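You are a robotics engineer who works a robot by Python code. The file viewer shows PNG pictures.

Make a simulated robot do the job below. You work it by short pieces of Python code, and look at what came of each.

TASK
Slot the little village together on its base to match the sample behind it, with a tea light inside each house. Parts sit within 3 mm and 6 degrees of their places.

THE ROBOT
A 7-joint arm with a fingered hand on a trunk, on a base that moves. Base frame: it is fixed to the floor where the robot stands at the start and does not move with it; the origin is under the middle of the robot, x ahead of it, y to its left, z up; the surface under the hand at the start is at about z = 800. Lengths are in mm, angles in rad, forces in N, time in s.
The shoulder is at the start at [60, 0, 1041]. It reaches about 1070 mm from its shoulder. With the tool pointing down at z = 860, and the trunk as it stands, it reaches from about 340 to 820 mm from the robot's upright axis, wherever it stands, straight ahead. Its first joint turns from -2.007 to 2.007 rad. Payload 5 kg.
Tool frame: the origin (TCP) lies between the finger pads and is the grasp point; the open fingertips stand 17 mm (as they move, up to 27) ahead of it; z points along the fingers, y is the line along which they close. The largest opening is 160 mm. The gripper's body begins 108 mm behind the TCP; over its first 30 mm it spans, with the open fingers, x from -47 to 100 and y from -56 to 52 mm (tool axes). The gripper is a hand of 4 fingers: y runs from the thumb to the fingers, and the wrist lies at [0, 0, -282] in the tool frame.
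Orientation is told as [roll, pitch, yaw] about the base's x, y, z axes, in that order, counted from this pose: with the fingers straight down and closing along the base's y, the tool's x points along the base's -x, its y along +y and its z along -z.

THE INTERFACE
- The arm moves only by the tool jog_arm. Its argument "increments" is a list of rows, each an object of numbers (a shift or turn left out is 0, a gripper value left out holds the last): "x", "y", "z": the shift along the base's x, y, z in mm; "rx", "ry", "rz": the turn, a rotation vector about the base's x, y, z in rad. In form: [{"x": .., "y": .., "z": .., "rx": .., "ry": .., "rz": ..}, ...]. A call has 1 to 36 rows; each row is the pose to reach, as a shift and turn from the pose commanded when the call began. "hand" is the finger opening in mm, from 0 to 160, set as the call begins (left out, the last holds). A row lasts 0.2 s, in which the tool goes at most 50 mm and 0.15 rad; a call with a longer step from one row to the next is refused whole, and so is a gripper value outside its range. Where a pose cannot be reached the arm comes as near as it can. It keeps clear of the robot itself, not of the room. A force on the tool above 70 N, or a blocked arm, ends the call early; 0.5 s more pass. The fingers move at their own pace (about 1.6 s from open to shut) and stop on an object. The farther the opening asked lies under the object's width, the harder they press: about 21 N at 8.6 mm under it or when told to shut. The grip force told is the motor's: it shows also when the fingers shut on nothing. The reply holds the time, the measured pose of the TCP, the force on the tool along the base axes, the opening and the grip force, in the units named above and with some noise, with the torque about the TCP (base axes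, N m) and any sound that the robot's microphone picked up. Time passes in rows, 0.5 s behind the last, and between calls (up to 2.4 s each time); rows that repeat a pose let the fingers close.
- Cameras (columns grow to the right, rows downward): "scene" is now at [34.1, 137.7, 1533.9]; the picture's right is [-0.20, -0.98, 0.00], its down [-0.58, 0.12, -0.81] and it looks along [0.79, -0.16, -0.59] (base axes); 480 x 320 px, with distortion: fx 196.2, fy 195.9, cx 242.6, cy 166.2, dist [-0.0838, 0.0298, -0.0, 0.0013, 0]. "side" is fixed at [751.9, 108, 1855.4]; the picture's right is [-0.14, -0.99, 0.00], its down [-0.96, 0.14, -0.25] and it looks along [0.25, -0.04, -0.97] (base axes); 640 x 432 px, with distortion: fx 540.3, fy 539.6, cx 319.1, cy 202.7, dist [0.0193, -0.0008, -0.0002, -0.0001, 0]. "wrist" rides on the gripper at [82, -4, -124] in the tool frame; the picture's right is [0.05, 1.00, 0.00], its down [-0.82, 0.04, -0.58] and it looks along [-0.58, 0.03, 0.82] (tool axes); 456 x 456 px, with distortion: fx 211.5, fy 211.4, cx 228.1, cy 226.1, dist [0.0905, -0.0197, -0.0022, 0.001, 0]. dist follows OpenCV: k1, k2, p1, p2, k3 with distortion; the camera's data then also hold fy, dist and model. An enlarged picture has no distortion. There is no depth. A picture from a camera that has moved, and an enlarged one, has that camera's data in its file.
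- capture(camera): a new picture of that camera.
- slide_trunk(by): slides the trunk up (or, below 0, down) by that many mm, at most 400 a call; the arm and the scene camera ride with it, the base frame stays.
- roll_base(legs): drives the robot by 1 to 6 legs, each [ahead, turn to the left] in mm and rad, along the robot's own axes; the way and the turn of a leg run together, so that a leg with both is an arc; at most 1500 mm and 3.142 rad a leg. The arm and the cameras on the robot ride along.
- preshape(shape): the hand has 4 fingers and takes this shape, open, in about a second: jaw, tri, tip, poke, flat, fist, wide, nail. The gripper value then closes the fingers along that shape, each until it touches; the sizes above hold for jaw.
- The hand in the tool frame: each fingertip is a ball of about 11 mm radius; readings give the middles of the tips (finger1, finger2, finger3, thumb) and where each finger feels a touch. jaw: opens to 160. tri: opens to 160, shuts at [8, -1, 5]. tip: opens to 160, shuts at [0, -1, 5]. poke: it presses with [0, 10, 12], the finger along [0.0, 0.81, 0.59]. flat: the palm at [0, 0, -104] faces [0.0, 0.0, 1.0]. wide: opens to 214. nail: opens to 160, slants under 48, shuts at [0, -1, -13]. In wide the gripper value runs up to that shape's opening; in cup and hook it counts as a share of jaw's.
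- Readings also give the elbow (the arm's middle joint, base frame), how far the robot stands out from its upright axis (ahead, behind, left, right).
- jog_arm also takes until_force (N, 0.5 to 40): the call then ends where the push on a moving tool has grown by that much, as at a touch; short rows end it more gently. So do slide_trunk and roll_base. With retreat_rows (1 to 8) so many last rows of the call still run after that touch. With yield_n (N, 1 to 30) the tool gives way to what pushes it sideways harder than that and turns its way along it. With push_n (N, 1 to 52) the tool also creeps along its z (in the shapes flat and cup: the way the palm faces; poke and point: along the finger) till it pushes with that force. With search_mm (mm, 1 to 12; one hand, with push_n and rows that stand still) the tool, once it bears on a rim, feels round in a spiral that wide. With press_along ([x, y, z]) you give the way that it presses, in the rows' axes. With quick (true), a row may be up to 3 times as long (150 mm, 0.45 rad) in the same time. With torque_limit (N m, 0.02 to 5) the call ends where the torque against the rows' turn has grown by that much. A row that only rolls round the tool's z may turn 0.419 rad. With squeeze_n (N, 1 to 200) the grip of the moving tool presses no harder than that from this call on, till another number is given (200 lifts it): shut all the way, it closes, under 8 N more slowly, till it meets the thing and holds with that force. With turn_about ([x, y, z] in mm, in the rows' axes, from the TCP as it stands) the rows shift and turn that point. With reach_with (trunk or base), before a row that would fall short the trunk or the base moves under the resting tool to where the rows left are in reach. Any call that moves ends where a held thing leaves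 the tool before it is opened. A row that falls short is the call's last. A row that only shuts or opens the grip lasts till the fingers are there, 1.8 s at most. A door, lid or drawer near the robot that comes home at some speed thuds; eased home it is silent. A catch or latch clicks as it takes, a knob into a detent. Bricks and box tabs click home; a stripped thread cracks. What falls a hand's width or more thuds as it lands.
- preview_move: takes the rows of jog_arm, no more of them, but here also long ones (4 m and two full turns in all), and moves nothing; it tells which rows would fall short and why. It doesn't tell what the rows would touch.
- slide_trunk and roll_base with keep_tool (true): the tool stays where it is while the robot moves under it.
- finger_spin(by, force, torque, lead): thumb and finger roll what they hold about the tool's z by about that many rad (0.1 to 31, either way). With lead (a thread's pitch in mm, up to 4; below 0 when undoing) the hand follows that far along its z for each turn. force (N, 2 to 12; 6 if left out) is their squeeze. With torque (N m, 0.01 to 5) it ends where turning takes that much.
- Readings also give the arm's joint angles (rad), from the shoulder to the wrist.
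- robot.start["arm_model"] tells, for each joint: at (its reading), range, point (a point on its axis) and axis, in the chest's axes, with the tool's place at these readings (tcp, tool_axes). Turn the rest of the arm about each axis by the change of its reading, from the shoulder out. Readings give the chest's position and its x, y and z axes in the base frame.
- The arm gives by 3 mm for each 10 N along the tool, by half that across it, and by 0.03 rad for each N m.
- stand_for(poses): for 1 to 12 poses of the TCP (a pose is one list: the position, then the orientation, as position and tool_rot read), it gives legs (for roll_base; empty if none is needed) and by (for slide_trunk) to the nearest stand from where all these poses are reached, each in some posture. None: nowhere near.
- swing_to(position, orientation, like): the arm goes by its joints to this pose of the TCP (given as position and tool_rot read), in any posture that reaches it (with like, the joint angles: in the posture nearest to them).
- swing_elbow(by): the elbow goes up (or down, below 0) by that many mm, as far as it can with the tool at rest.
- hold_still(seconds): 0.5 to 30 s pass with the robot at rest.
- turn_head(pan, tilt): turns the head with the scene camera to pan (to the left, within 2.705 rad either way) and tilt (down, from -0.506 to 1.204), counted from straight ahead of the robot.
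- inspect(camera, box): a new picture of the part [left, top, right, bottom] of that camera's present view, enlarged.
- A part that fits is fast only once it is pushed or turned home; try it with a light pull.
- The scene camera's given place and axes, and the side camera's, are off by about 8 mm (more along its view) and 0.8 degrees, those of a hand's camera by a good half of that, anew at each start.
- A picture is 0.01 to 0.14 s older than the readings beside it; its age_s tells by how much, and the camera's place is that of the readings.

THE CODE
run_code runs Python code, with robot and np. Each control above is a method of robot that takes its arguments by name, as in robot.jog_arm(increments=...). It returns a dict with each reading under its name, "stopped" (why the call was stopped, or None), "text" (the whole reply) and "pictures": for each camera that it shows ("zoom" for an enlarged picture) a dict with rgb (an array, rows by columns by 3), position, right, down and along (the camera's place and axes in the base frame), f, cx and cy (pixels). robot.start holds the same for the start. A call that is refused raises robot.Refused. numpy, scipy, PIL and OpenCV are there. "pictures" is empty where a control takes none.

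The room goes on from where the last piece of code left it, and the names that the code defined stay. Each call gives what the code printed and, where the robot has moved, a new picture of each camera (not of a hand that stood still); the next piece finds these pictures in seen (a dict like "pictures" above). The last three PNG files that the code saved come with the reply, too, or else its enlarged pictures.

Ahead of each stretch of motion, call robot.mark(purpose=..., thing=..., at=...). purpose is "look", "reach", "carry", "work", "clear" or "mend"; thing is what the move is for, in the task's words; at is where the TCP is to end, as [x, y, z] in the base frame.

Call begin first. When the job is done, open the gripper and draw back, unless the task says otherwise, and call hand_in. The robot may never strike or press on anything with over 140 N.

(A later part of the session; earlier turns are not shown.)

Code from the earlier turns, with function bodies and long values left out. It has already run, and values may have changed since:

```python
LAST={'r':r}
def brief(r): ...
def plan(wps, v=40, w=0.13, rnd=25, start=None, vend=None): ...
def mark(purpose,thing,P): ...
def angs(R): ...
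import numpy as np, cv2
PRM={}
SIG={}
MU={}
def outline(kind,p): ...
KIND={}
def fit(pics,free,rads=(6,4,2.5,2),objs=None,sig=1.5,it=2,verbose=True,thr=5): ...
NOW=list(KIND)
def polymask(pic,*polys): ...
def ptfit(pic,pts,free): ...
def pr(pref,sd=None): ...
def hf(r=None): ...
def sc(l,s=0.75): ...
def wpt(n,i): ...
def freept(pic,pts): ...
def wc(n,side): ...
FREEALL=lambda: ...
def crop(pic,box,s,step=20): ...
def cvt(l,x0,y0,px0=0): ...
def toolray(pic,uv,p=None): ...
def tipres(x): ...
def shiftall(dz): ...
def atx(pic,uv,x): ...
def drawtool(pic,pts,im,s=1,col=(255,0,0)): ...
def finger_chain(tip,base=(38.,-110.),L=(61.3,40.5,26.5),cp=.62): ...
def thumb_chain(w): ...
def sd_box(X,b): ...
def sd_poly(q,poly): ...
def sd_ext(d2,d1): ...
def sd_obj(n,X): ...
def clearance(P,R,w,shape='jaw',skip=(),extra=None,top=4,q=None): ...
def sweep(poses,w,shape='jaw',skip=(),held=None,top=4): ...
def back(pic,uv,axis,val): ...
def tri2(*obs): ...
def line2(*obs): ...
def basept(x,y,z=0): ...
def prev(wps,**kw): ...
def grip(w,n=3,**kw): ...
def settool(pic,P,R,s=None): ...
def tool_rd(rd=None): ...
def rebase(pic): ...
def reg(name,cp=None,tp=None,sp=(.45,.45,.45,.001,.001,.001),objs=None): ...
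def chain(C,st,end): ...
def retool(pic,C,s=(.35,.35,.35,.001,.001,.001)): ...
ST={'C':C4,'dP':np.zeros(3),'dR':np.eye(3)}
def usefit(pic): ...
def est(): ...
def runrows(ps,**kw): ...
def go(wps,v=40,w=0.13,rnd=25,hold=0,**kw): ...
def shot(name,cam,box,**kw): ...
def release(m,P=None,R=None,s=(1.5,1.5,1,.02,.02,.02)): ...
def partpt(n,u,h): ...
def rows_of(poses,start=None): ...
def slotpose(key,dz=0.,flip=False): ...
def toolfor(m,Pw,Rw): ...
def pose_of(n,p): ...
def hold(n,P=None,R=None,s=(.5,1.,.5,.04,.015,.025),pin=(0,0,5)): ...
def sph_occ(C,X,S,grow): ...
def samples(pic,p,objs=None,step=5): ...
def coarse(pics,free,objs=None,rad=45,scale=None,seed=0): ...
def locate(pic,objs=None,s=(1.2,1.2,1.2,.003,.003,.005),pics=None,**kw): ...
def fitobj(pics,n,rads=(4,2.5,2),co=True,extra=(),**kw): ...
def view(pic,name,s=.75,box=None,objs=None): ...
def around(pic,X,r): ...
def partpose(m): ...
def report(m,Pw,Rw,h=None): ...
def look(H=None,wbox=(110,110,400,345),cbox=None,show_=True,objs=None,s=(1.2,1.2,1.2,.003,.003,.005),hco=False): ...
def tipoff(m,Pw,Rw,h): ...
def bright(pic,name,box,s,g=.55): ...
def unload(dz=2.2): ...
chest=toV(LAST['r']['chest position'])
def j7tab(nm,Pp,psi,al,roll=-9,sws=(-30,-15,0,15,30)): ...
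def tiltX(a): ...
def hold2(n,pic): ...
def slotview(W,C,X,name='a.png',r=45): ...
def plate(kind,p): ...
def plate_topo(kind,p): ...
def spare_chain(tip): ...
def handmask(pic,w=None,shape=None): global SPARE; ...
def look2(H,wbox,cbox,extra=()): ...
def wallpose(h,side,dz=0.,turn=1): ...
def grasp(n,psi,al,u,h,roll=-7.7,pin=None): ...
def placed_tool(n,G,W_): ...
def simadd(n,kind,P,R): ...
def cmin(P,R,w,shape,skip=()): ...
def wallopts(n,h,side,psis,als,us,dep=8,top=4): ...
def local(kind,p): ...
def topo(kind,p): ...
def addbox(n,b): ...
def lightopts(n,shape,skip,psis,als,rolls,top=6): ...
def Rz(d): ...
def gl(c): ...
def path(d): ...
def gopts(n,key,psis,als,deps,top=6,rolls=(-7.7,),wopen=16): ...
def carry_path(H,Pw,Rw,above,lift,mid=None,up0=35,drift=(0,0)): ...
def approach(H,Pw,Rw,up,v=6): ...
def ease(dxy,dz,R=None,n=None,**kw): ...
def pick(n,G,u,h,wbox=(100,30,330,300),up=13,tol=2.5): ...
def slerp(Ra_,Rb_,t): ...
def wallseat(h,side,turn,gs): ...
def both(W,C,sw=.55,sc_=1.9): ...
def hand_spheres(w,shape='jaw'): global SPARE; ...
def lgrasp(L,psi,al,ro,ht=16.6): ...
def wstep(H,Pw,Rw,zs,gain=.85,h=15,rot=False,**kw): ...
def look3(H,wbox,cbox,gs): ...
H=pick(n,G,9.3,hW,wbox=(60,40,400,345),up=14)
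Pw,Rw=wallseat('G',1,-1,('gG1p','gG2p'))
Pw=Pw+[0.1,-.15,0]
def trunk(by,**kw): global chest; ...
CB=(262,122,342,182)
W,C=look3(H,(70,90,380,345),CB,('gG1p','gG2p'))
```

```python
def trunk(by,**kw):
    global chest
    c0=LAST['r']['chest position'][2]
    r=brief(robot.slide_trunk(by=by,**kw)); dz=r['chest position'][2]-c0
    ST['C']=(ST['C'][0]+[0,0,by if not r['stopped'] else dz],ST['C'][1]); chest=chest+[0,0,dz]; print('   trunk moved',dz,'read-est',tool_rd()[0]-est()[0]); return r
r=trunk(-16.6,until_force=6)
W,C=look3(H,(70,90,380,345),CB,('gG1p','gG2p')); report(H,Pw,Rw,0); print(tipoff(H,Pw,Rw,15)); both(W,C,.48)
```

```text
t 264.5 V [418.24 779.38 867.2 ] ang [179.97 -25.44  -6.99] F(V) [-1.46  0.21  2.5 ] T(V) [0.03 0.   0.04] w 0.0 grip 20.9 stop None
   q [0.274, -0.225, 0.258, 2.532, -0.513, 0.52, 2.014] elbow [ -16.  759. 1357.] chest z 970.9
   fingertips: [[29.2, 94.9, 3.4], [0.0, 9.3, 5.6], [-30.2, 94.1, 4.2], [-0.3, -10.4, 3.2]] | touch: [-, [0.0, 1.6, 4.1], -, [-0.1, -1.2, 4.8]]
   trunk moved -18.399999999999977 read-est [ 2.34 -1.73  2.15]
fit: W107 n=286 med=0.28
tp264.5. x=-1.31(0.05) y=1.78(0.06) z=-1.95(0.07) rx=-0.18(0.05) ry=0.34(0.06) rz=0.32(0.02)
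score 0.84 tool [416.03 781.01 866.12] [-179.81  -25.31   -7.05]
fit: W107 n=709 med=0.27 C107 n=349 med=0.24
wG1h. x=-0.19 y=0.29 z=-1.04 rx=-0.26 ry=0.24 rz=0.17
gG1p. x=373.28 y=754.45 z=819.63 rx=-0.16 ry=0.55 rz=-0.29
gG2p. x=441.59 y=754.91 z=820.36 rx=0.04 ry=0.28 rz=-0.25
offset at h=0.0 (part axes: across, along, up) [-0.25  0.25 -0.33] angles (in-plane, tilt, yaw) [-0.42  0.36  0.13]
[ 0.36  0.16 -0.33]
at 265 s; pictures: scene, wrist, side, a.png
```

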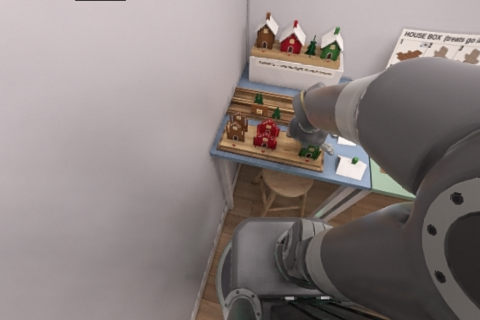

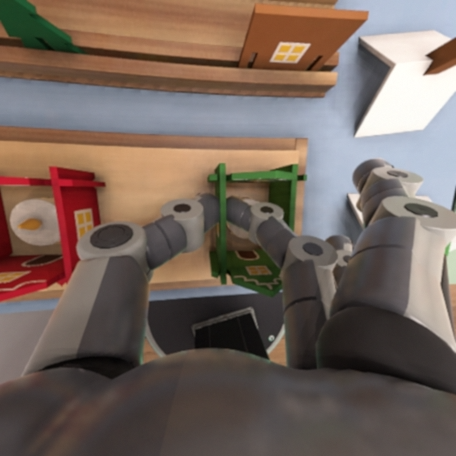

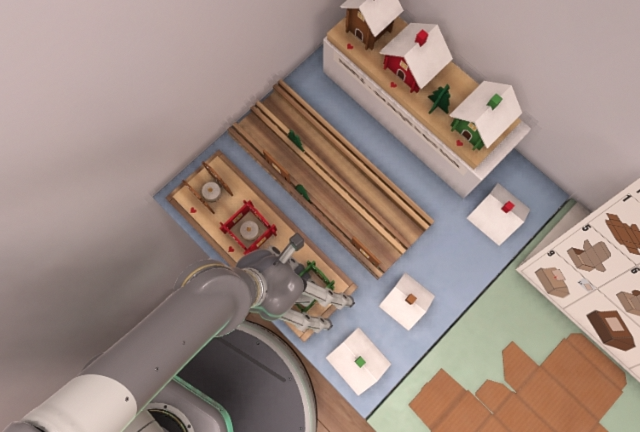

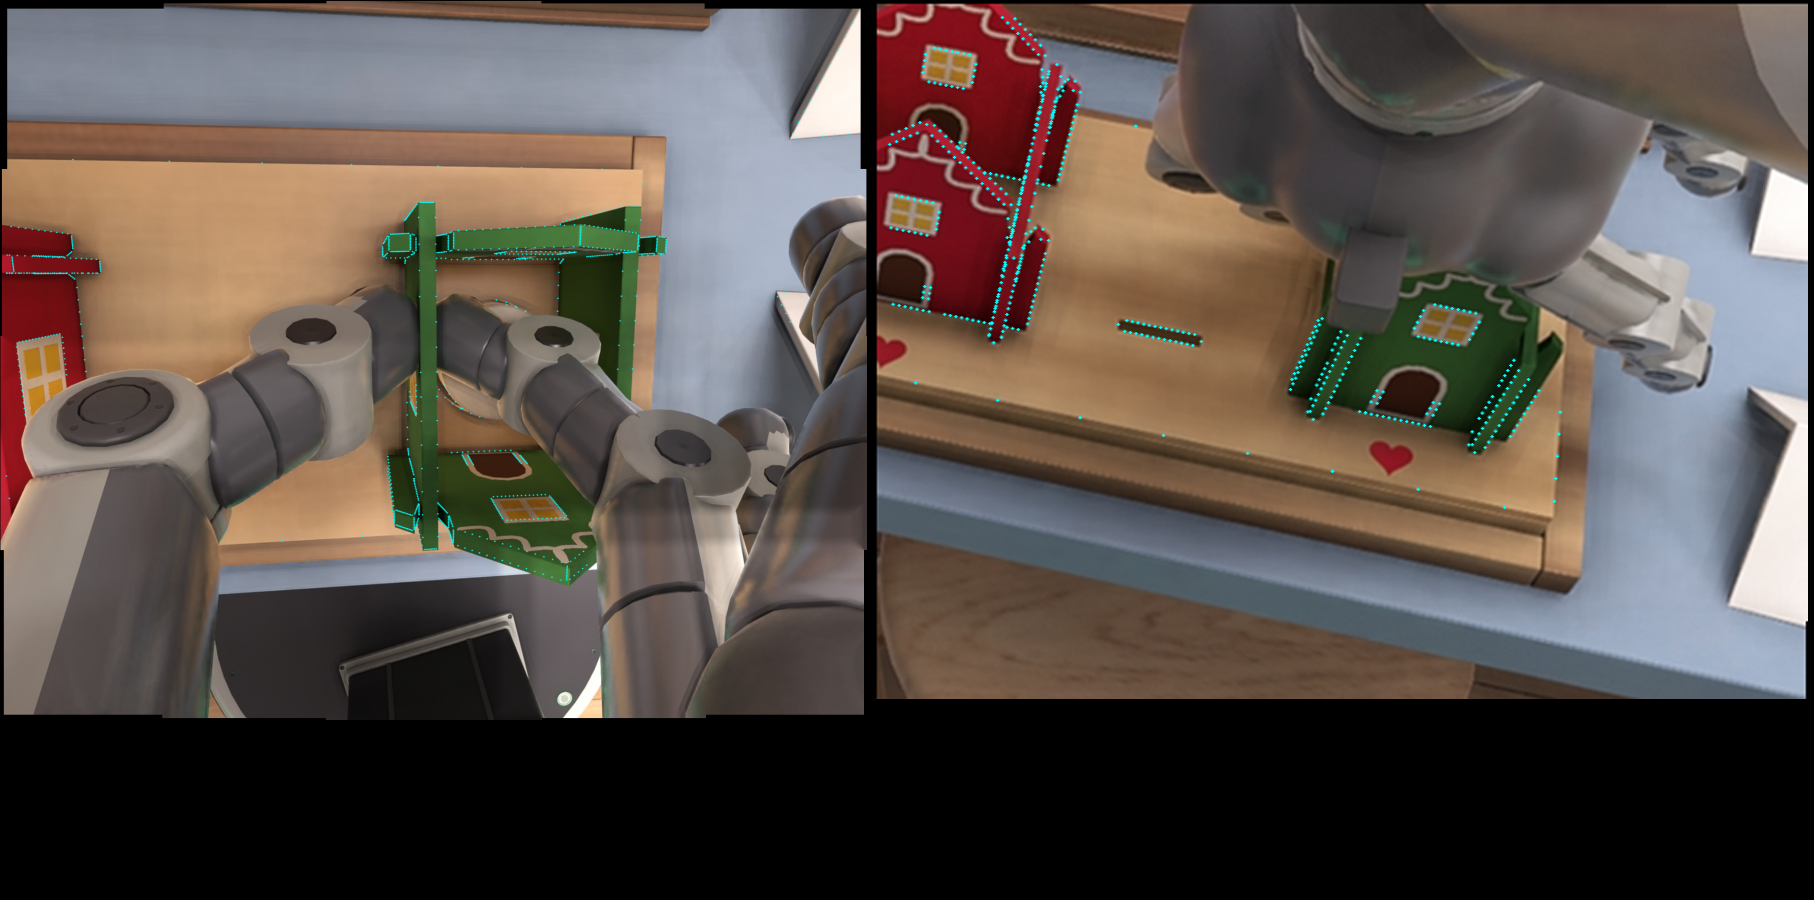

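```python
wp=release(H,Pw,Rw,s=(.4,.4,.4,.005,.01,.005)); unload(.7)
P,R=est()
mark('clear','green wall',P+[0,0,70])
r=runrows([(P+[0,-.4,.5],R),(P+[0,-.6,1],R)],hand=11)
r=trunk(70)
CB=(262,125,340,184)
for g in ('gG1p','gG2p'):
    for k_ in ('x','y','z','rx','ry','rz'): PRM[g+'.'+k_]=MU[g+'.'+k_]
pcs=look(None,wbox=(70,90,380,345),cbox=CB,objs=[m for m in NOW if m not in(wp,'gG1p','gG2p')]); sd=fit(pcs,[wp+'.','gG1p.','gG2p.','wG2p.'],rads=(4,3,2)); pr([wp+'.','gG1p.','gG2p.','wG2p.']); both(*pcs,.48)
print({k:round(v,2) for k,v in PRM.items() if k.startswith(('t.','tA.','tB.','T.','tr'))}, KIND['tA'],KIND['tB'])
print(np.round(outline(KIND['tA'],PRM),1).tolist()); print(np.round(outline(KIND['tB'],PRM),1).tolist())
```

```text
t 266.2 V [418.02 779.92 867.3 ] ang [179.97 -25.44  -6.99] F(V) [ 0.04 -0.28  0.3 ] T(V) [ 0.01 -0.04  0.03] w 10.3 grip 0.2 stop None
   q [0.274, -0.225, 0.255, 2.532, -0.511, 0.52, 2.009] elbow [ -16.  759. 1357.] chest z 971.0
   fingertips: [[29.9, 122.2, -13.2], [0.2, 15.8, 6.5], [-29.8, 121.5, -12.4], [-0.1, -17.6, 3.6]] | joints allow a turn about the tool's z of: [1.396, -5.411]
   read-aim [ 2.32 -1.24  1.12] [ 0.1  -0.17 -0.23]
t 267.7 V [417.64 780.08 937.6 ] ang [-179.92  -25.44   -6.99] F(V) [ 0.18 -0.26  0.4 ] T(V) [-0.   -0.02  0.  ] w 11.5 grip 0.0 stop None
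   q [0.258, -0.232, 0.241, 2.527, -0.51, 0.534, 1.997] elbow [ -18.  755. 1423.] chest z 1036.9
   fingertips: [[30.1, 123.8, -14.0], [0.2, 15.8, 6.5], [-29.6, 124.8, -14.9], [-0.1, -17.6, 3.6]]
   trunk moved 65.90000000000009 read-est [ 1.77 -0.39  1.12]
fit: W108 n=770 med=0.28
tp267.7. x=-1.50(0.06) y=1.99(0.08) z=-2.76(0.06) rx=-0.21(0.03) ry=0.24(0.03) rz=0.30(0.01)
score 0.88 tool [415.84 780.62 936.31] [-179.82  -25.4    -7.09]
fit: C108 n=570 med=0.24
fit: W108 n=1188 med=0.23 C108 n=569 med=0.20
wG1p. x=407.77 y=780.12 z=820.08 rx=-0.08 ry=0.33 rz=-89.84
gG1p. x=373.30 y=754.45 z=820.14 rx=-0.07 ry=0.07 rz=-0.32
gG2p. x=441.58 y=754.68 z=820.06 rx=0.04 ry=0.21 rz=-0.33
wG2p. x=407.52 y=729.71 z=820.09 rx=0.02 ry=-0.17 rz=90.05
{'t.w0': 24.99, 't.n1': 12.03, 't.w1': 18.73, 't.h1': 27.63, 't.n2': 7.9, 't.w2': 13.23, 't.h2': 51.6, 't.wp': -0.02, 't.pk': 82.12, 't.HA': 58.01, 't.sb': 29.83, 'tA.x': 597.74, 'tA.y': 984.64, 'tA.z': 815.17, 'tA.rx': -0.0, 'tA.ry': -0.0, 'tA.rz': -0.0, 'tB.x': 532.53, 'tB.y': 898.04, 'tB.z': 800.31, 'tB.rx': -0.0, 'tB.ry': 0.0, 'tB.rz': 0.0} tA tB
[[13.1, -12.9], [13.2, -12.9], [13.2, 0.0], [25.0, 0.0], [12.0, 27.6], [18.7, 27.6], [7.9, 51.6], [13.2, 51.6], [10.4, 58.0], [4.3, 58.0], [2.3, 52.3], [2.3, 29.8], [-2.3, 29.8], [-2.3, 52.3], [-4.3, 58.0], [-10.4, 58.0], [-13.2, 51.6], [-7.9, 51.6], [-18.7, 27.6], [-12.0, 27.6], [-25.0, 0.0], [-13.2, 0.0], [-13.2, -12.9], [-13.1, -12.9]]
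[[2.3, 29.8], [2.3, 5.0], [4.3, 0.0], [25.0, 0.0], [12.0, 27.6], [18.7, 27.6], [7.9, 51.6], [13.2, 51.6], [-0.0, 82.1], [0.0, 82.1], [-13.2, 51.6], [-7.9, 51.6], [-18.7, 27.6], [-12.0, 27.6], [-25.0, 0.0], [-4.3, 0.0], [-2.3, 5.0], [-2.3, 29.8]]
at 268 s; pictures: scene, wrist, side, a.png
```

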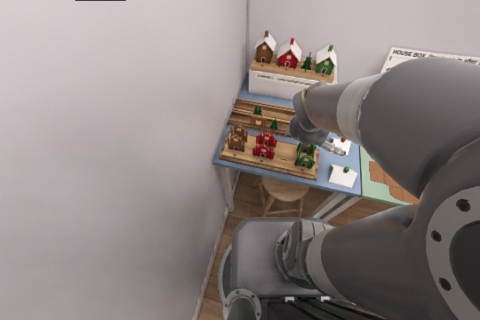

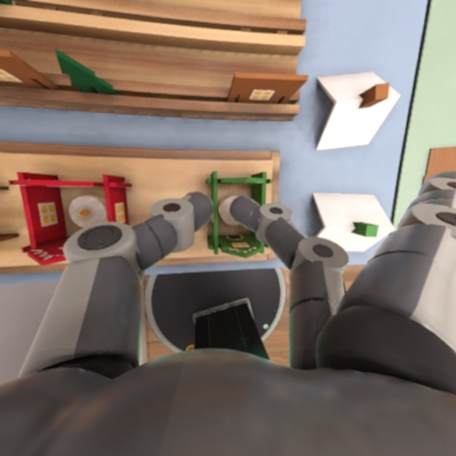

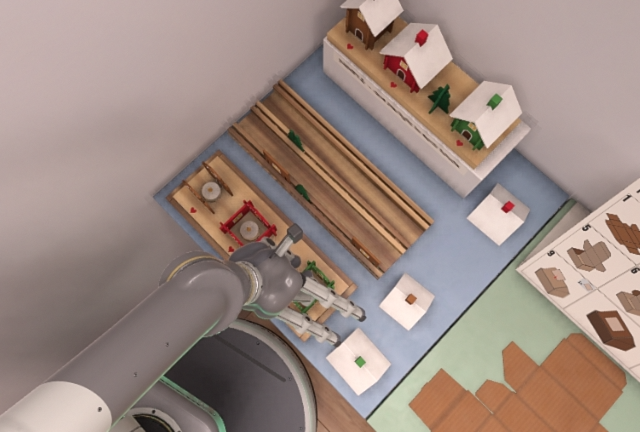

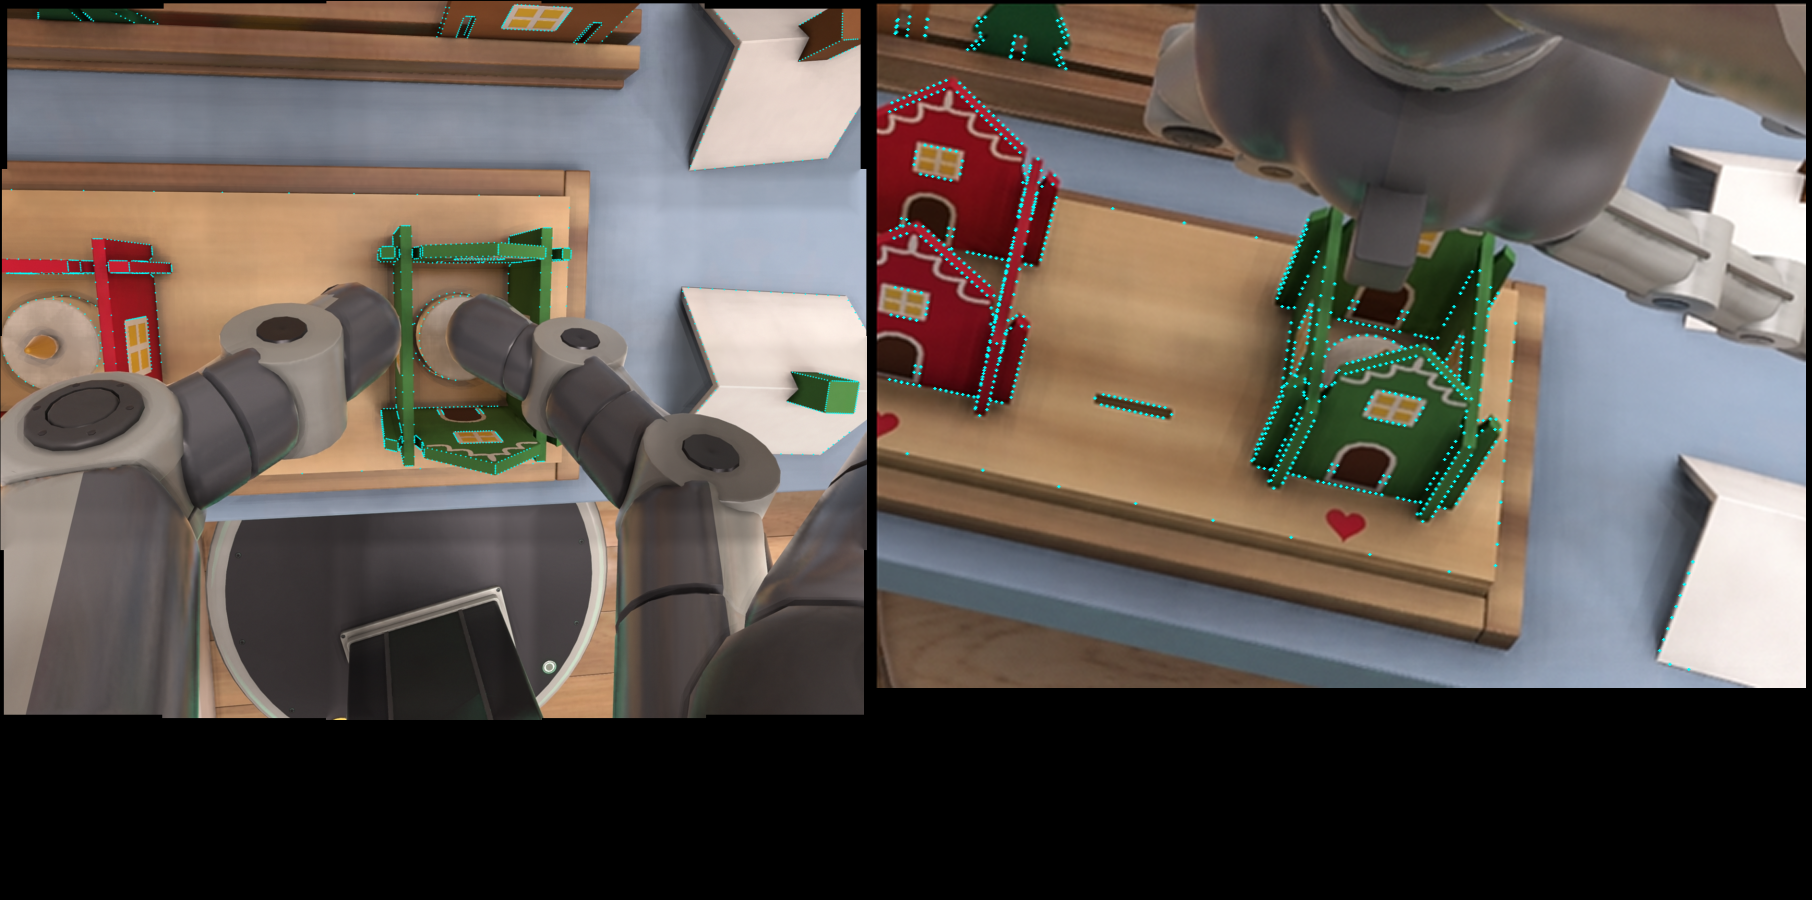

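```python
for m in ('tA','tB'):
    print(m,[ (k,SIG[m+'.'+k]) for k in ('x','y','z','rx','ry','rz')])
n='tA'; hT=46.
for al in (10,15,20):
    G=grasp(n,-270,al,0,hT,-7.3); T=placed_tool(n,G,slotpose('T'))
    print(al,clearance(*G,18,'tipO',skip=(n,),top=2),clearance(*G,1,'tipU',skip=(n,),top=2),'|',clearance(*T,1,'tipU',skip=(n,),top=3),clearance(*T,18,'tipO',skip=(n,),top=2))
G=grasp(n,-270,17,0,hT,-7.3); Pg,Rg=G; P,R=est()
wps=[(P+[10,0,25],R),(P+[70,50,40],slerp(R,Rg,.35)),(Pg+[-40,-45,85],slerp(R,Rg,.92)),(Pg+[0,-3,58],Rg),(Pg+[0,0,30],Rg)]
ps=plan(wps,v=5,w=.02,rnd=15,start=(P,R)); c=sweep(ps[1:],19,'tipO',top=6); print(c)
prev(wps+[(Pg,Rg)],v=42,w=.135,rnd=15)
```

```text
tA [('x', 8), ('y', 8), ('z', 8), ('rx', 0.005), ('ry', 0.03), ('rz', 0.005)]
tB [('x', 8), ('y', 8), ('z', 8), ('rx', 0.005), ('ry', 0.03), ('rz', 0.005)]
10 [(18.3, 'wB1', 'f+0.j2'), (28.2, 'rail2', 'th.2')] [(10.4, 'wB1', 'f+30.2'), (28.8, 'rail2', 'th.2')] | [(29.7, 'gG1p', 'f+0.j2'), (31.1, 'gR2p', 'f+0.2'), (32.2, 'gG2p', 'th.j2')] [(29.0, 'gG2p', 'th.j2'), (31.5, 'gG1p', 'f+0.2')]
15 [(18.0, 'wB1', 'f+0.j2'), (27.4, 'wR2p', 'f+30.2')] [(8.5, 'wB1', 'f+30.j2'), (27.4, 'wR2p', 'f+30.2')] | [(28.3, 'gG1p', 'f+0.j2'), (30.8, 'gG2p', 'th.j2'), (31.1, 'gR2p', 'f+0.2')] [(27.4, 'gG2p', 'th.j2'), (30.8, 'gG1p', 'f+0.j2')]
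20 [(17.7, 'wB1', 'f+0.j2'), (25.9, 'wR2p', 'f+30.2')] [(5.9, 'wB1', 'f+30.j2'), (25.9, 'wR2p', 'f+30.2')] | [(26.6, 'gG1p', 'f+0.j2'), (27.9, 'gG2p', 'th.j1'), (30.7, 'wG1p', 'th.j2')] [(26.0, 'gG2p', 'th.j2'), (29.0, 'gG1p', 'f+0.j2')]
[(12.9, 'tA', 'th.2', 103), (29.7, 'gG2p', 'f+0.2', 0), (35.7, 'wB1', 'f+0.j2', 103), (37.3, 'gR1p', 'f+30.2', 103), (39.6, 'gB2p', 'f-30.2', 103), (45.7, 'gG1p', 'f+0.2', 0)]
every row is in reach
at 268 s; pictures: scene, wrist, side
```

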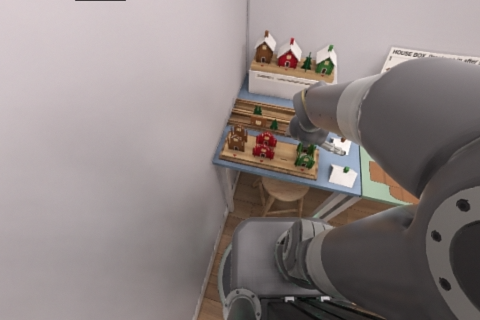

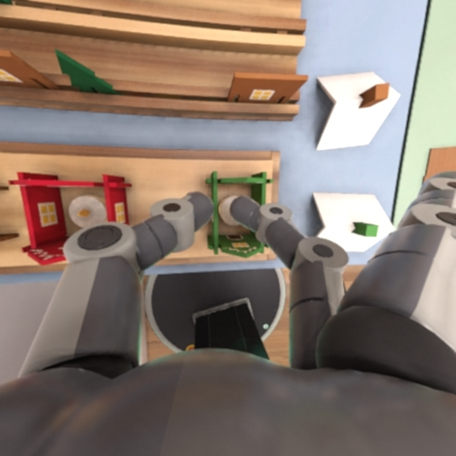

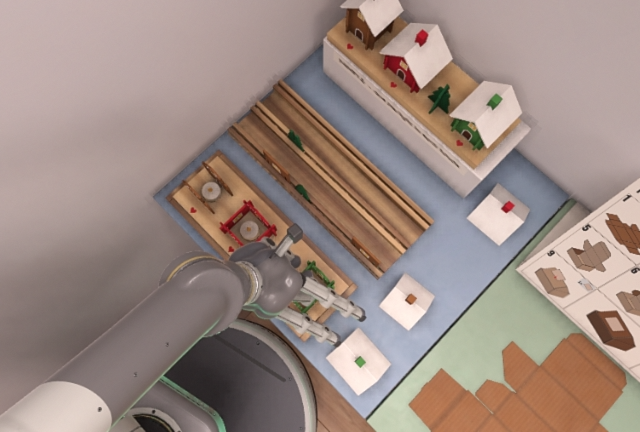

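```python
for k in ('t.h1','t.h2','t.pk','t.HA','t.sb'): PRM[k]-=2.0; MU[k]=PRM[k]; SIG[k]=.7
PRM['t.w0']-=.94; MU['t.w0']=PRM['t.w0']; SIG['t.w0']=.5
for m in ('tA','tB'):
    PRM[m+'.z']+=2.0
    for k in ('x','y','z'): MU[m+'.'+k]=PRM[m+'.'+k]; SIG[m+'.'+k]=1.
hT=44.5; G=grasp(n,-270,15,0,hT,-7.3); Pg,Rg=G
wps=[(P+[10,0,25],R),(P+[70,50,40],slerp(R,Rg,.35)),(Pg+[-40,-45,85],slerp(R,Rg,.92)),(Pg+[0,-3,58],Rg),(Pg+[0,0,30],Rg)]
mark('reach','tree',Pg)
r=go(wps,v=42,w=.135,rnd=15,hand=19)
pcs=look(None,wbox=(100,30,350,320),objs=[m for m in NOW if m!=n]); fitobj(pcs,n,co=False); view(pcs[0],'a.png',0.5)
G=grasp(n,-270,15,0,hT,-7.3); Pg,Rg=G; print(est()[0]-Pg)
```

```text
t 271.4 V [603.16 981.39 897.3 ] ang [89.84 14.78 -7.33] F(V) [-0.9   0.29 -0.3 ] T(V) [-0.03 -0.02 -0.02] w 18.8 grip 0.1 stop None
   q [0.065, 0.642, 0.127, 1.447, -0.141, 1.321, 2.934] elbow [ 293.  797. 1328.] chest z 1039.3
   fingertips: [[30.1, 123.8, -14.0], [-0.2, 20.1, 6.9], [-29.6, 124.8, -14.9], [0.1, -22.7, 4.2]] | joints allow a turn about the tool's z of: [1.571, -6.283]
   read-aim [ 4.1  -2.74  0.75] [-0.19  0.14 -0.06]
fit: W109 n=303 med=0.32
tp271.4. x=1.78(0.08) y=2.13(0.08) z=-1.66(0.13) rx=0.03(0.05) ry=0.28(0.05) rz=0.46(0.04)
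score 0.69 tool [602.17 983.55 897.49] [89.91 14.75 -7.53]
fit: W109 n=218 med=0.21
score 0.00 tA. x=597.65(0.06) y=984.48(0.23) z=817.24(0.39) rx=-0.14(0.18) ry=0.15(0.08) rz=0.15(0.10)
[ 3.16  0.21 31.03]
at 271 s; pictures: scene, wrist, side, a.png
```

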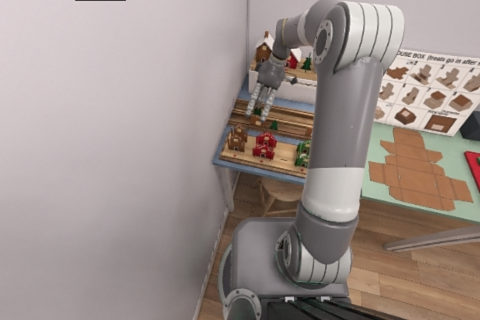

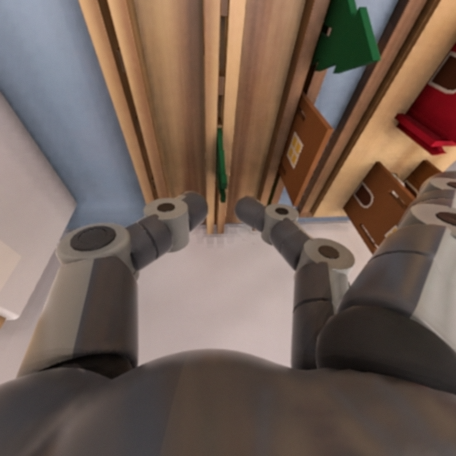

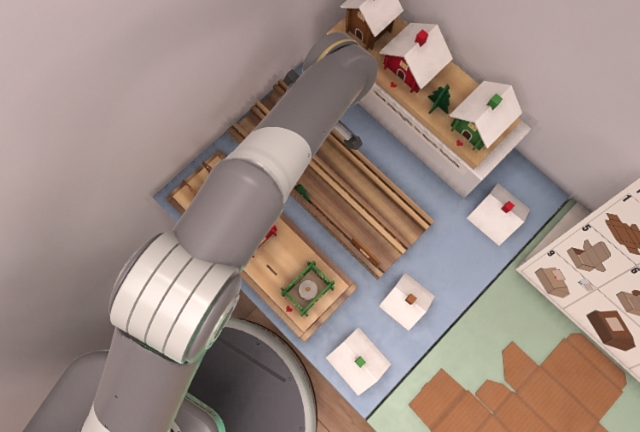

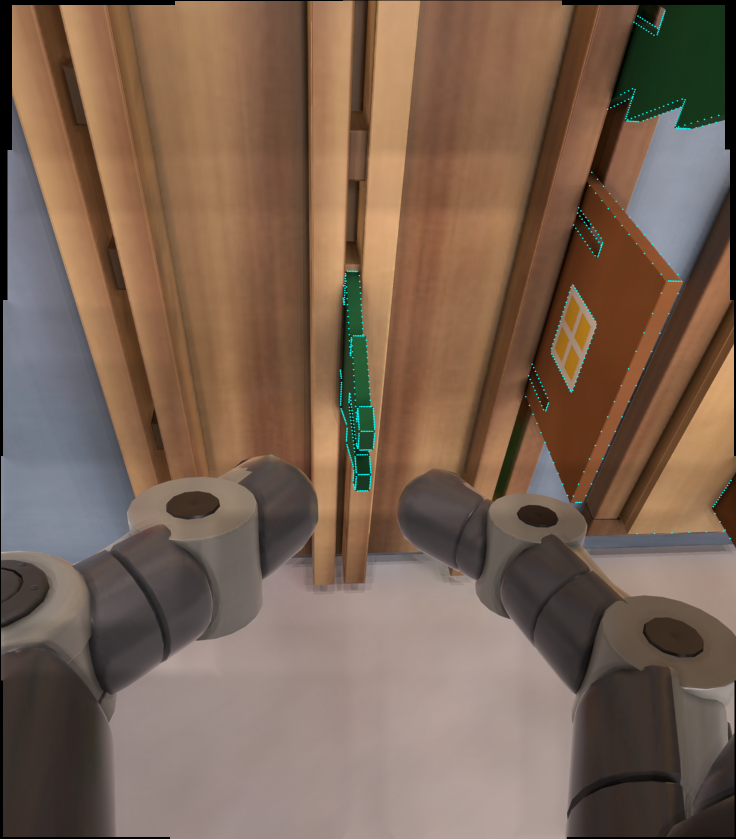

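```python
import inspect as _i
from PIL import Image
a=robot.capture(camera='side')['pictures']['side']
w=robot.capture(camera='wrist')['pictures']['wrist']
c=robot.capture(camera='scene')['pictures']['scene']
Image.fromarray(a['rgb']).resize((1280,864),Image.LANCZOS).save('a.png')
Image.fromarray(w['rgb']).resize((912,912),Image.LANCZOS).save('b.png')
Image.fromarray(c['rgb']).resize((960,640),Image.LANCZOS).save('c.png')
print(est()); print(Pg,Rg); print(n,G,hT)
```

```text
(array([602.17, 983.55, 897.49]), array([[-0.  , -0.99, -0.13],
       [-0.97, -0.03,  0.25],
       [-0.25,  0.13, -0.96]]))
[599.01 983.34 866.46] [[ 0.   -0.99 -0.13]
 [-0.97 -0.04  0.25]
 [-0.26  0.13 -0.96]]
tA (array([599.01, 983.34, 866.46]), array([[ 0.  , -0.99, -0.13],
       [-0.97, -0.04,  0.25],
       [-0.26,  0.13, -0.96]])) 44.5
at 271 s; pictures: a.png, b.png, c.png
```

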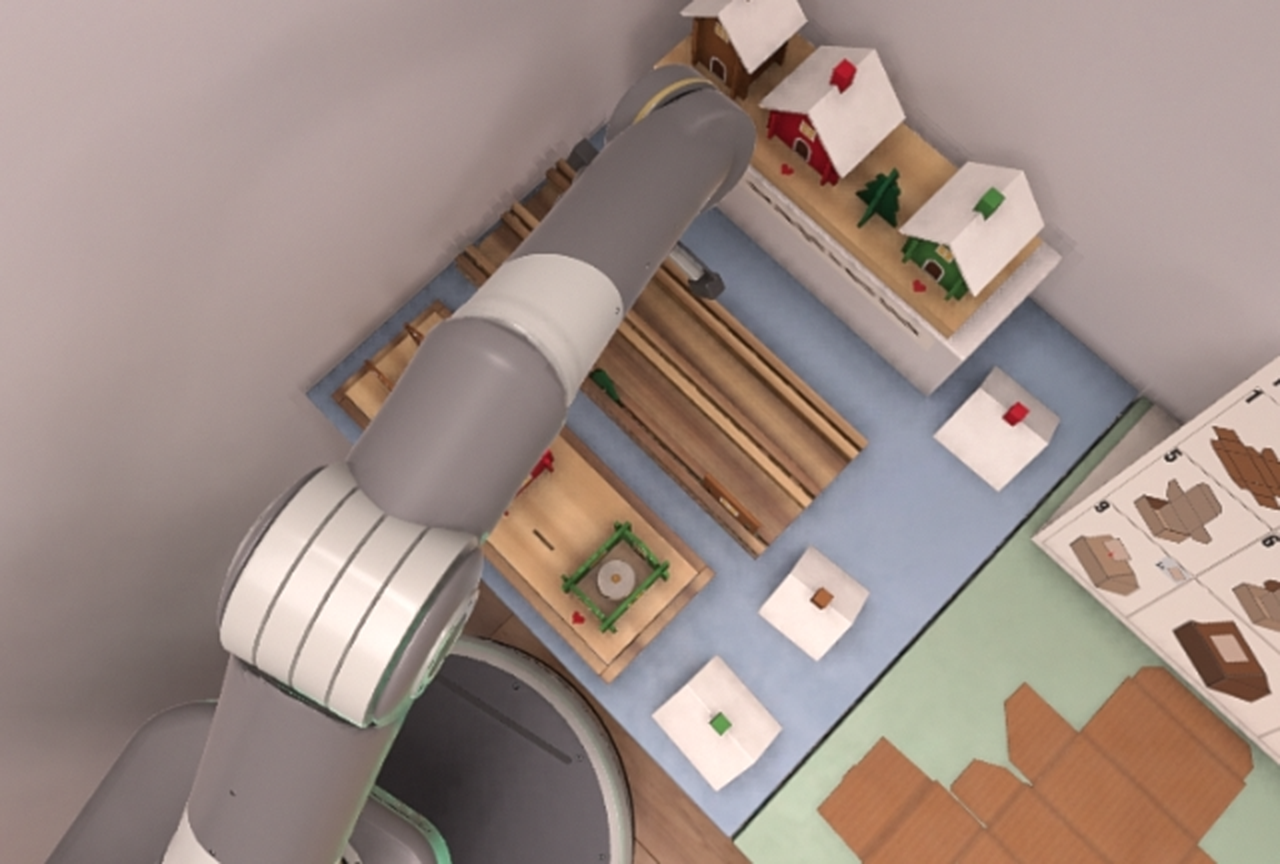

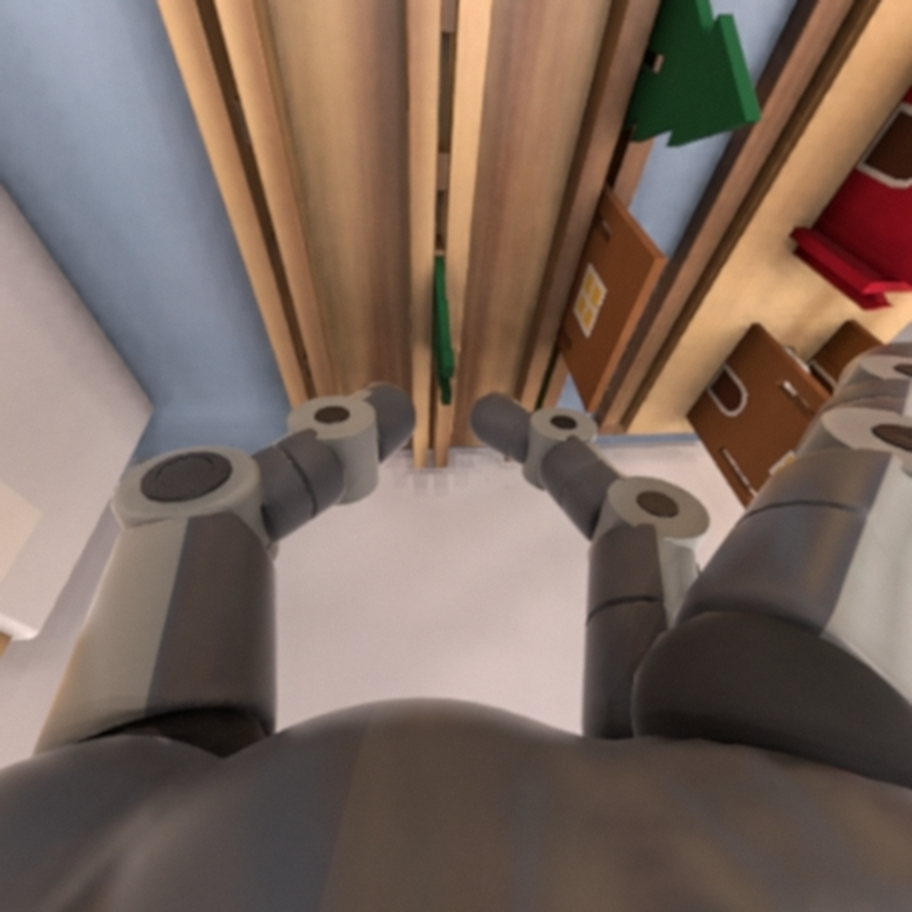

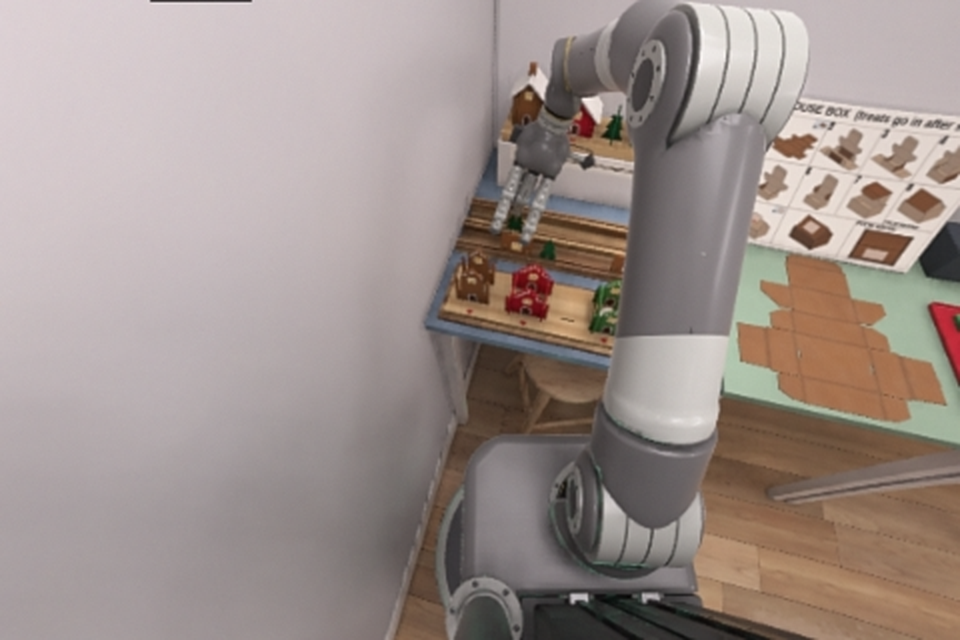

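```python
print(outline('tA',PRM)); print(outline('tB',PRM)); print(KIND['tA'],KIND['tB'])
print(clearance(Pg,Rg,19,'tipO',skip=('tA',)), clearance(Pg,Rg,1,'tipU',skip=('tA',)))
```

```text
[[ 13.15 -12.87]
 [ 13.16 -12.86]
 [ 13.16   0.  ]
 [ 24.05   0.  ]
 [ 12.03  25.63]
 [ 18.73  25.63]
 [  7.9   49.6 ]
 [ 13.23  49.6 ]
 [ 10.44  56.01]
 [  4.32  56.01]
 [  2.32  50.26]
 [  2.32  27.83]
 [ -2.32  27.83]
 [ -2.32  50.26]
 [ -4.32  56.01]
 [-10.44  56.01]
 [-13.23  49.6 ]
 [ -7.9   49.6 ]
 [-18.73  25.63]
 [-12.03  25.63]
 [-24.05   0.  ]
 [-13.16   0.  ]
 [-13.16 -12.86]
 [-13.15 -12.87]]
[[  2.32  27.83]
 [  2.32   4.99]
 [  4.32   0.  ]
 [ 24.05   0.  ]
 [ 12.03  25.63]
 [ 18.73  25.63]
 [  7.9   49.6 ]
 [ 13.23  49.6 ]
 [ -0.02  80.12]
 [  0.02  80.12]
 [-13.23  49.6 ]
 [ -7.9   49.6 ]
 [-18.73  25.63]
 [-12.03  25.63]
 [-24.05   0.  ]
 [ -4.32   0.  ]
 [ -2.32   4.99]
 [ -2.32  27.83]]
tA tB
[(18.0, 'wB1', 'f+0.j2'), (28.3, 'wR2p', 'f+30.2'), (28.7, 'rail2', 'th.2'), (30.7, 'gR1p', 'f+30.2')] [(8.9, 'wB1', 'f+30.j2'), (28.3, 'wR2p', 'f+30.2'), (29.3, 'rail2', 'th.2'), (30.7, 'gR1p', 'f+30.2')]
at 271 s; pictures: none, as the robot has not moved
```

```python
mark('reach','tree (lower half)',Pg)
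H=pick(n,G,0,hT,wbox=(100,30,350,320),up=16)
```

```text
t 272.8 V [597.54 980.7  865.2 ] ang [89.79 14.78 -7.33] F(V) [-0.04  0.28  0.4 ] T(V) [-0.03  0.04  0.01] w 18.8 grip 0.1 stop None
   q [-0.005, 0.665, 0.026, 1.491, -0.042, 1.25, 2.892] elbow [ 296.  813. 1320.] chest z 1039.2
   fingertips: [[30.1, 123.8, -14.0], [-0.2, 20.1, 6.9], [-29.6, 124.8, -14.9], [0.1, -22.7, 4.2]] | joints allow a turn about the tool's z of: [1.571, -6.283]
   read-aim [-1.07 -3.16 -1.4 ] [-0.1  -0.13 -0.33]
fit: W110 n=514 med=0.27
tp272.8. x=0.14(0.02) y=1.74(0.06) z=-2.53(0.06) rx=0.03(0.06) ry=0.24(0.04) rz=0.28(0.04)
score 0.73 tool [597.37 982.96 865.59] [89.93 14.86 -7.41]
pinch error [-1.63 -0.38 -0.87]
t 274.1 V [598.84 981.1  867.8 ] ang [89.79 14.78 -7.22] F(V) [-0.59  1.06 -0.4 ] T(V) [ 0.   -0.01  0.02] w 0.7 grip 21.3 stop None
   q [-0.007, 0.668, 0.024, 1.482, -0.044, 1.257, 2.892] elbow [ 297.  815. 1320.] chest z 1039.2
   mean force: [0.03, 0.02, 0.35] | fingertips: [[30.6, 120.3, -11.2], [0.6, 8.2, 6.0], [-29.7, 121.1, -10.6], [0.1, -13.6, 2.5]] | touch: [-, [-0.7, 0.9, 4.9], -, [0.4, -2.2, 4.1]] | joints allow a turn about the tool's z of: [1.571, -6.283]
   read-aim [ 0.44 -2.47  0.79] [-0.11 -0.14 -0.17]
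fit: W111 n=265 med=0.28
tp274.1. x=0.62(0.08) y=2.16(0.08) z=-2.29(0.11) rx=0.07(0.07) ry=0.17(0.08) rz=0.25(0.05)
score 0.78 tool [599.48 983.75 866.45] [89.92 14.9  -7.34]
fit: W111 n=186 med=0.24
score 0.65 tAh. x=-0.22(0.17) y=-1.93(0.03) z=-0.46(0.31) rx=-2.30(0.08) ry=0.28(0.22) rz=0.64(0.11)
[ 0.47  0.41 -0.01] [ 0.12 -0.11  0.36]
at 274 s; pictures: scene, wrist, side, a.png
```

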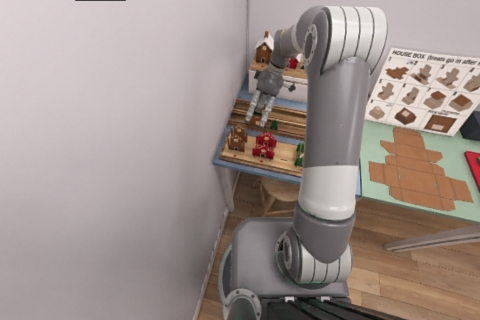

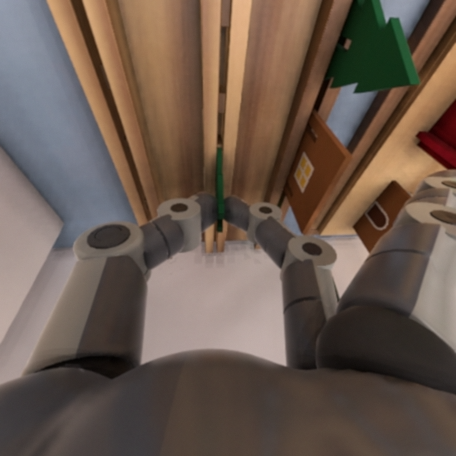

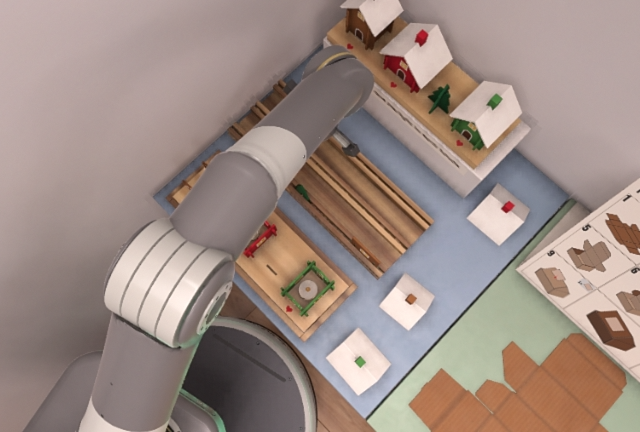

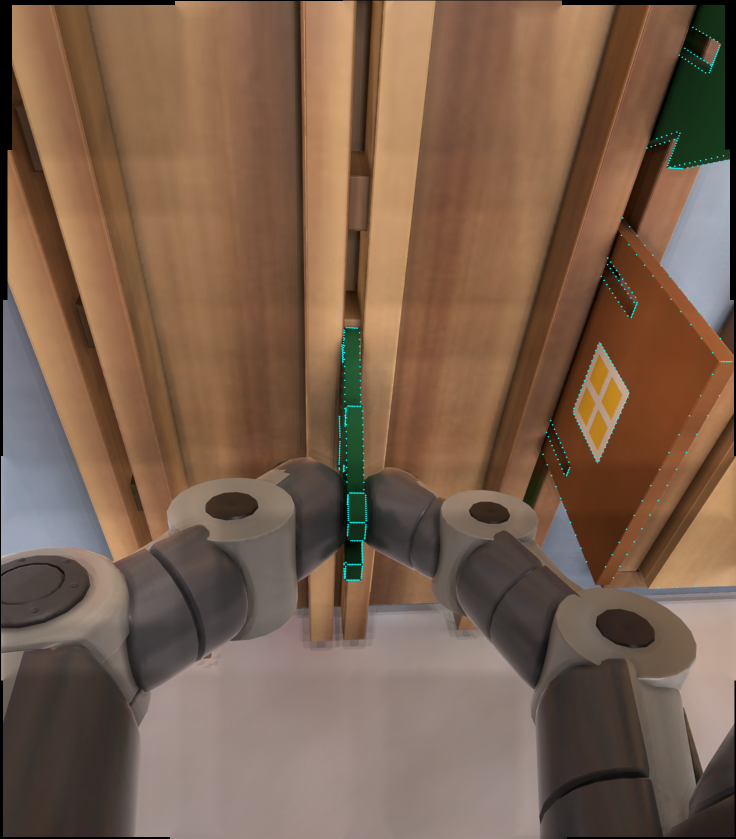

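```python
Pw,Rw=slotpose('T'); print(Pw)
P,R=est()
Pt,Rt=toolfor(H,Pw+[0,0,12.9+14],Rw); print(Pt,angs(Rt))
wps=[(P+[0,0,60],R),(np.r_[P[0]-25,P[1]-45,P[2]+100],slerp(R,Rt,.3)),(np.r_[Pt[0]+70,Pt[1]+12,P[2]+95],Rt),(Pt+[0,0,35],Rt),(Pt,Rt)]
ps=[(P+[0,0,6],R)]+plan(wps,v=40,w=.13,rnd=15,start=(P+[0,0,6],R))
print(len(ps)); print(sweep(ps,1,'tipU',skip=(),held=H,top=6))
prev(wps)
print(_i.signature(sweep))
```

```text
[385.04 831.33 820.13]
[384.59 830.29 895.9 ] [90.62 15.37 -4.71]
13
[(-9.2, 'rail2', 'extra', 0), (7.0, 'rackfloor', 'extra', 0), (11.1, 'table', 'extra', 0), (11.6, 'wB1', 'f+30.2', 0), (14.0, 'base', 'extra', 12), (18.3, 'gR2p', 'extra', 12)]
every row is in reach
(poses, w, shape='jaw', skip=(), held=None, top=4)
at 274 s; pictures: scene, wrist, side
```

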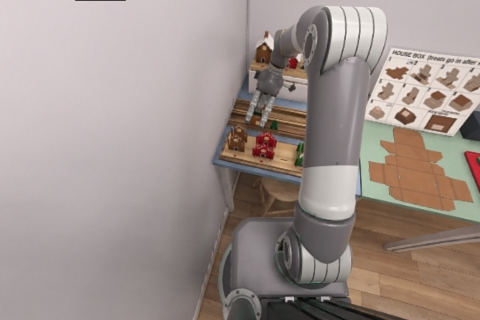

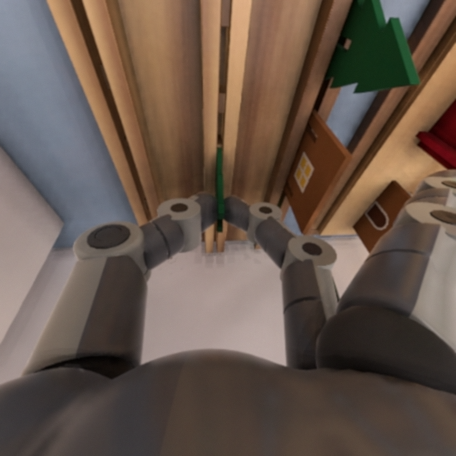

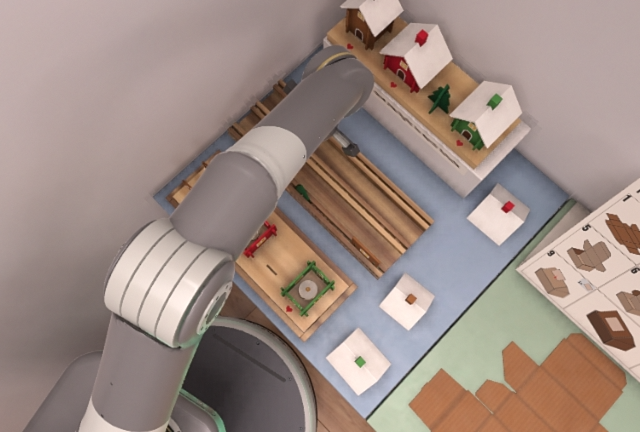

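```python
Rt2=slerp(R,Rt,.4); Ph,Rh=pose_of(H,PRM); Pt2=Pw+[0,0,12.9+14]-Rt2@Ph
Pt2=(Pt+Pt2)/2; Pt2[2]=Pt[2]
wps=[(P+[0,0,60],R),(np.r_[P[0]-25,P[1]-45,P[2]+100],R),(np.r_[Pt2[0]+70,Pt2[1]+12,P[2]+95],Rt2),(Pt2+[0,0,35],Rt2),(Pt2,Rt2)]
mark('carry','tree (lower half)',toolfor(H,Pw,Rw)[0])
r=runrows([(P+[0,0,6],R)]+plan(wps,v=40,w=.13,rnd=15,start=(P+[0,0,6],R)))
W,C=look2(H,(100,30,350,300),(255,125,340,184)); report(H,Pw,Rw); both(W,C)
```

```text
t 277.2 V [384.  827.9 897.6] ang [89.84 15.18 -6.42] F(V) [ 0.56 -0.42  0.1 ] T(V) [-0.    0.01 -0.01] w 0.9 grip 20.4 stop None
   q [0.133, 0.099, -0.091, 2.269, 0.061, 1.068, 2.627] elbow [ 114.  752. 1425.] chest z 1039.2
   fingertips: [[29.9, 94.9, 5.4], [0.6, 8.2, 6.0], [-30.2, 95.5, 3.8], [0.1, -13.6, 2.5]] | touch: [-, [0.2, 0.6, 5.4], -, [-0.1, -3.0, 4.4]] | joints allow a turn about the tool's z of: [0.349, -5.585]
   read-aim [-0.29 -2.87  1.19] [ 0.06  0.07 -0.3 ]
fit: W112 n=1073 med=0.40
tp277.2. x=-1.10(0.02) y=1.11(0.02) z=-1.95(0.04) rx=0.16(0.02) ry=0.32(0.02) rz=0.14(0.01)
score 0.72 tool [383.51 829.37 896.23] [90.05 15.19 -6.44]
fit: C112 n=480 med=0.20
fit: W112 n=144 med=0.49 C112 n=9 med=0.81
score 0.00 tAh. x=-0.50(0.22) y=-1.67(0.04) z=-0.95(0.41) rx=-1.91(0.16) ry=0.38(0.27) rz=-0.03(0.21)
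fit: W112 n=1184 med=0.40 C112 n=485 med=0.20
tAh. x=-0.52(0.22) y=-1.70(0.03) z=-0.92(0.40) rx=-1.43(0.18) ry=0.37(0.27) rz=0.23(0.20)
offset at h=-12.9 (part axes: across, along, up) [-2.09 -1.02 27.74] angles (in-plane, tilt, yaw) [-0.24  0.71  0.06]
at 277 s; pictures: scene, wrist, side, a.png
```

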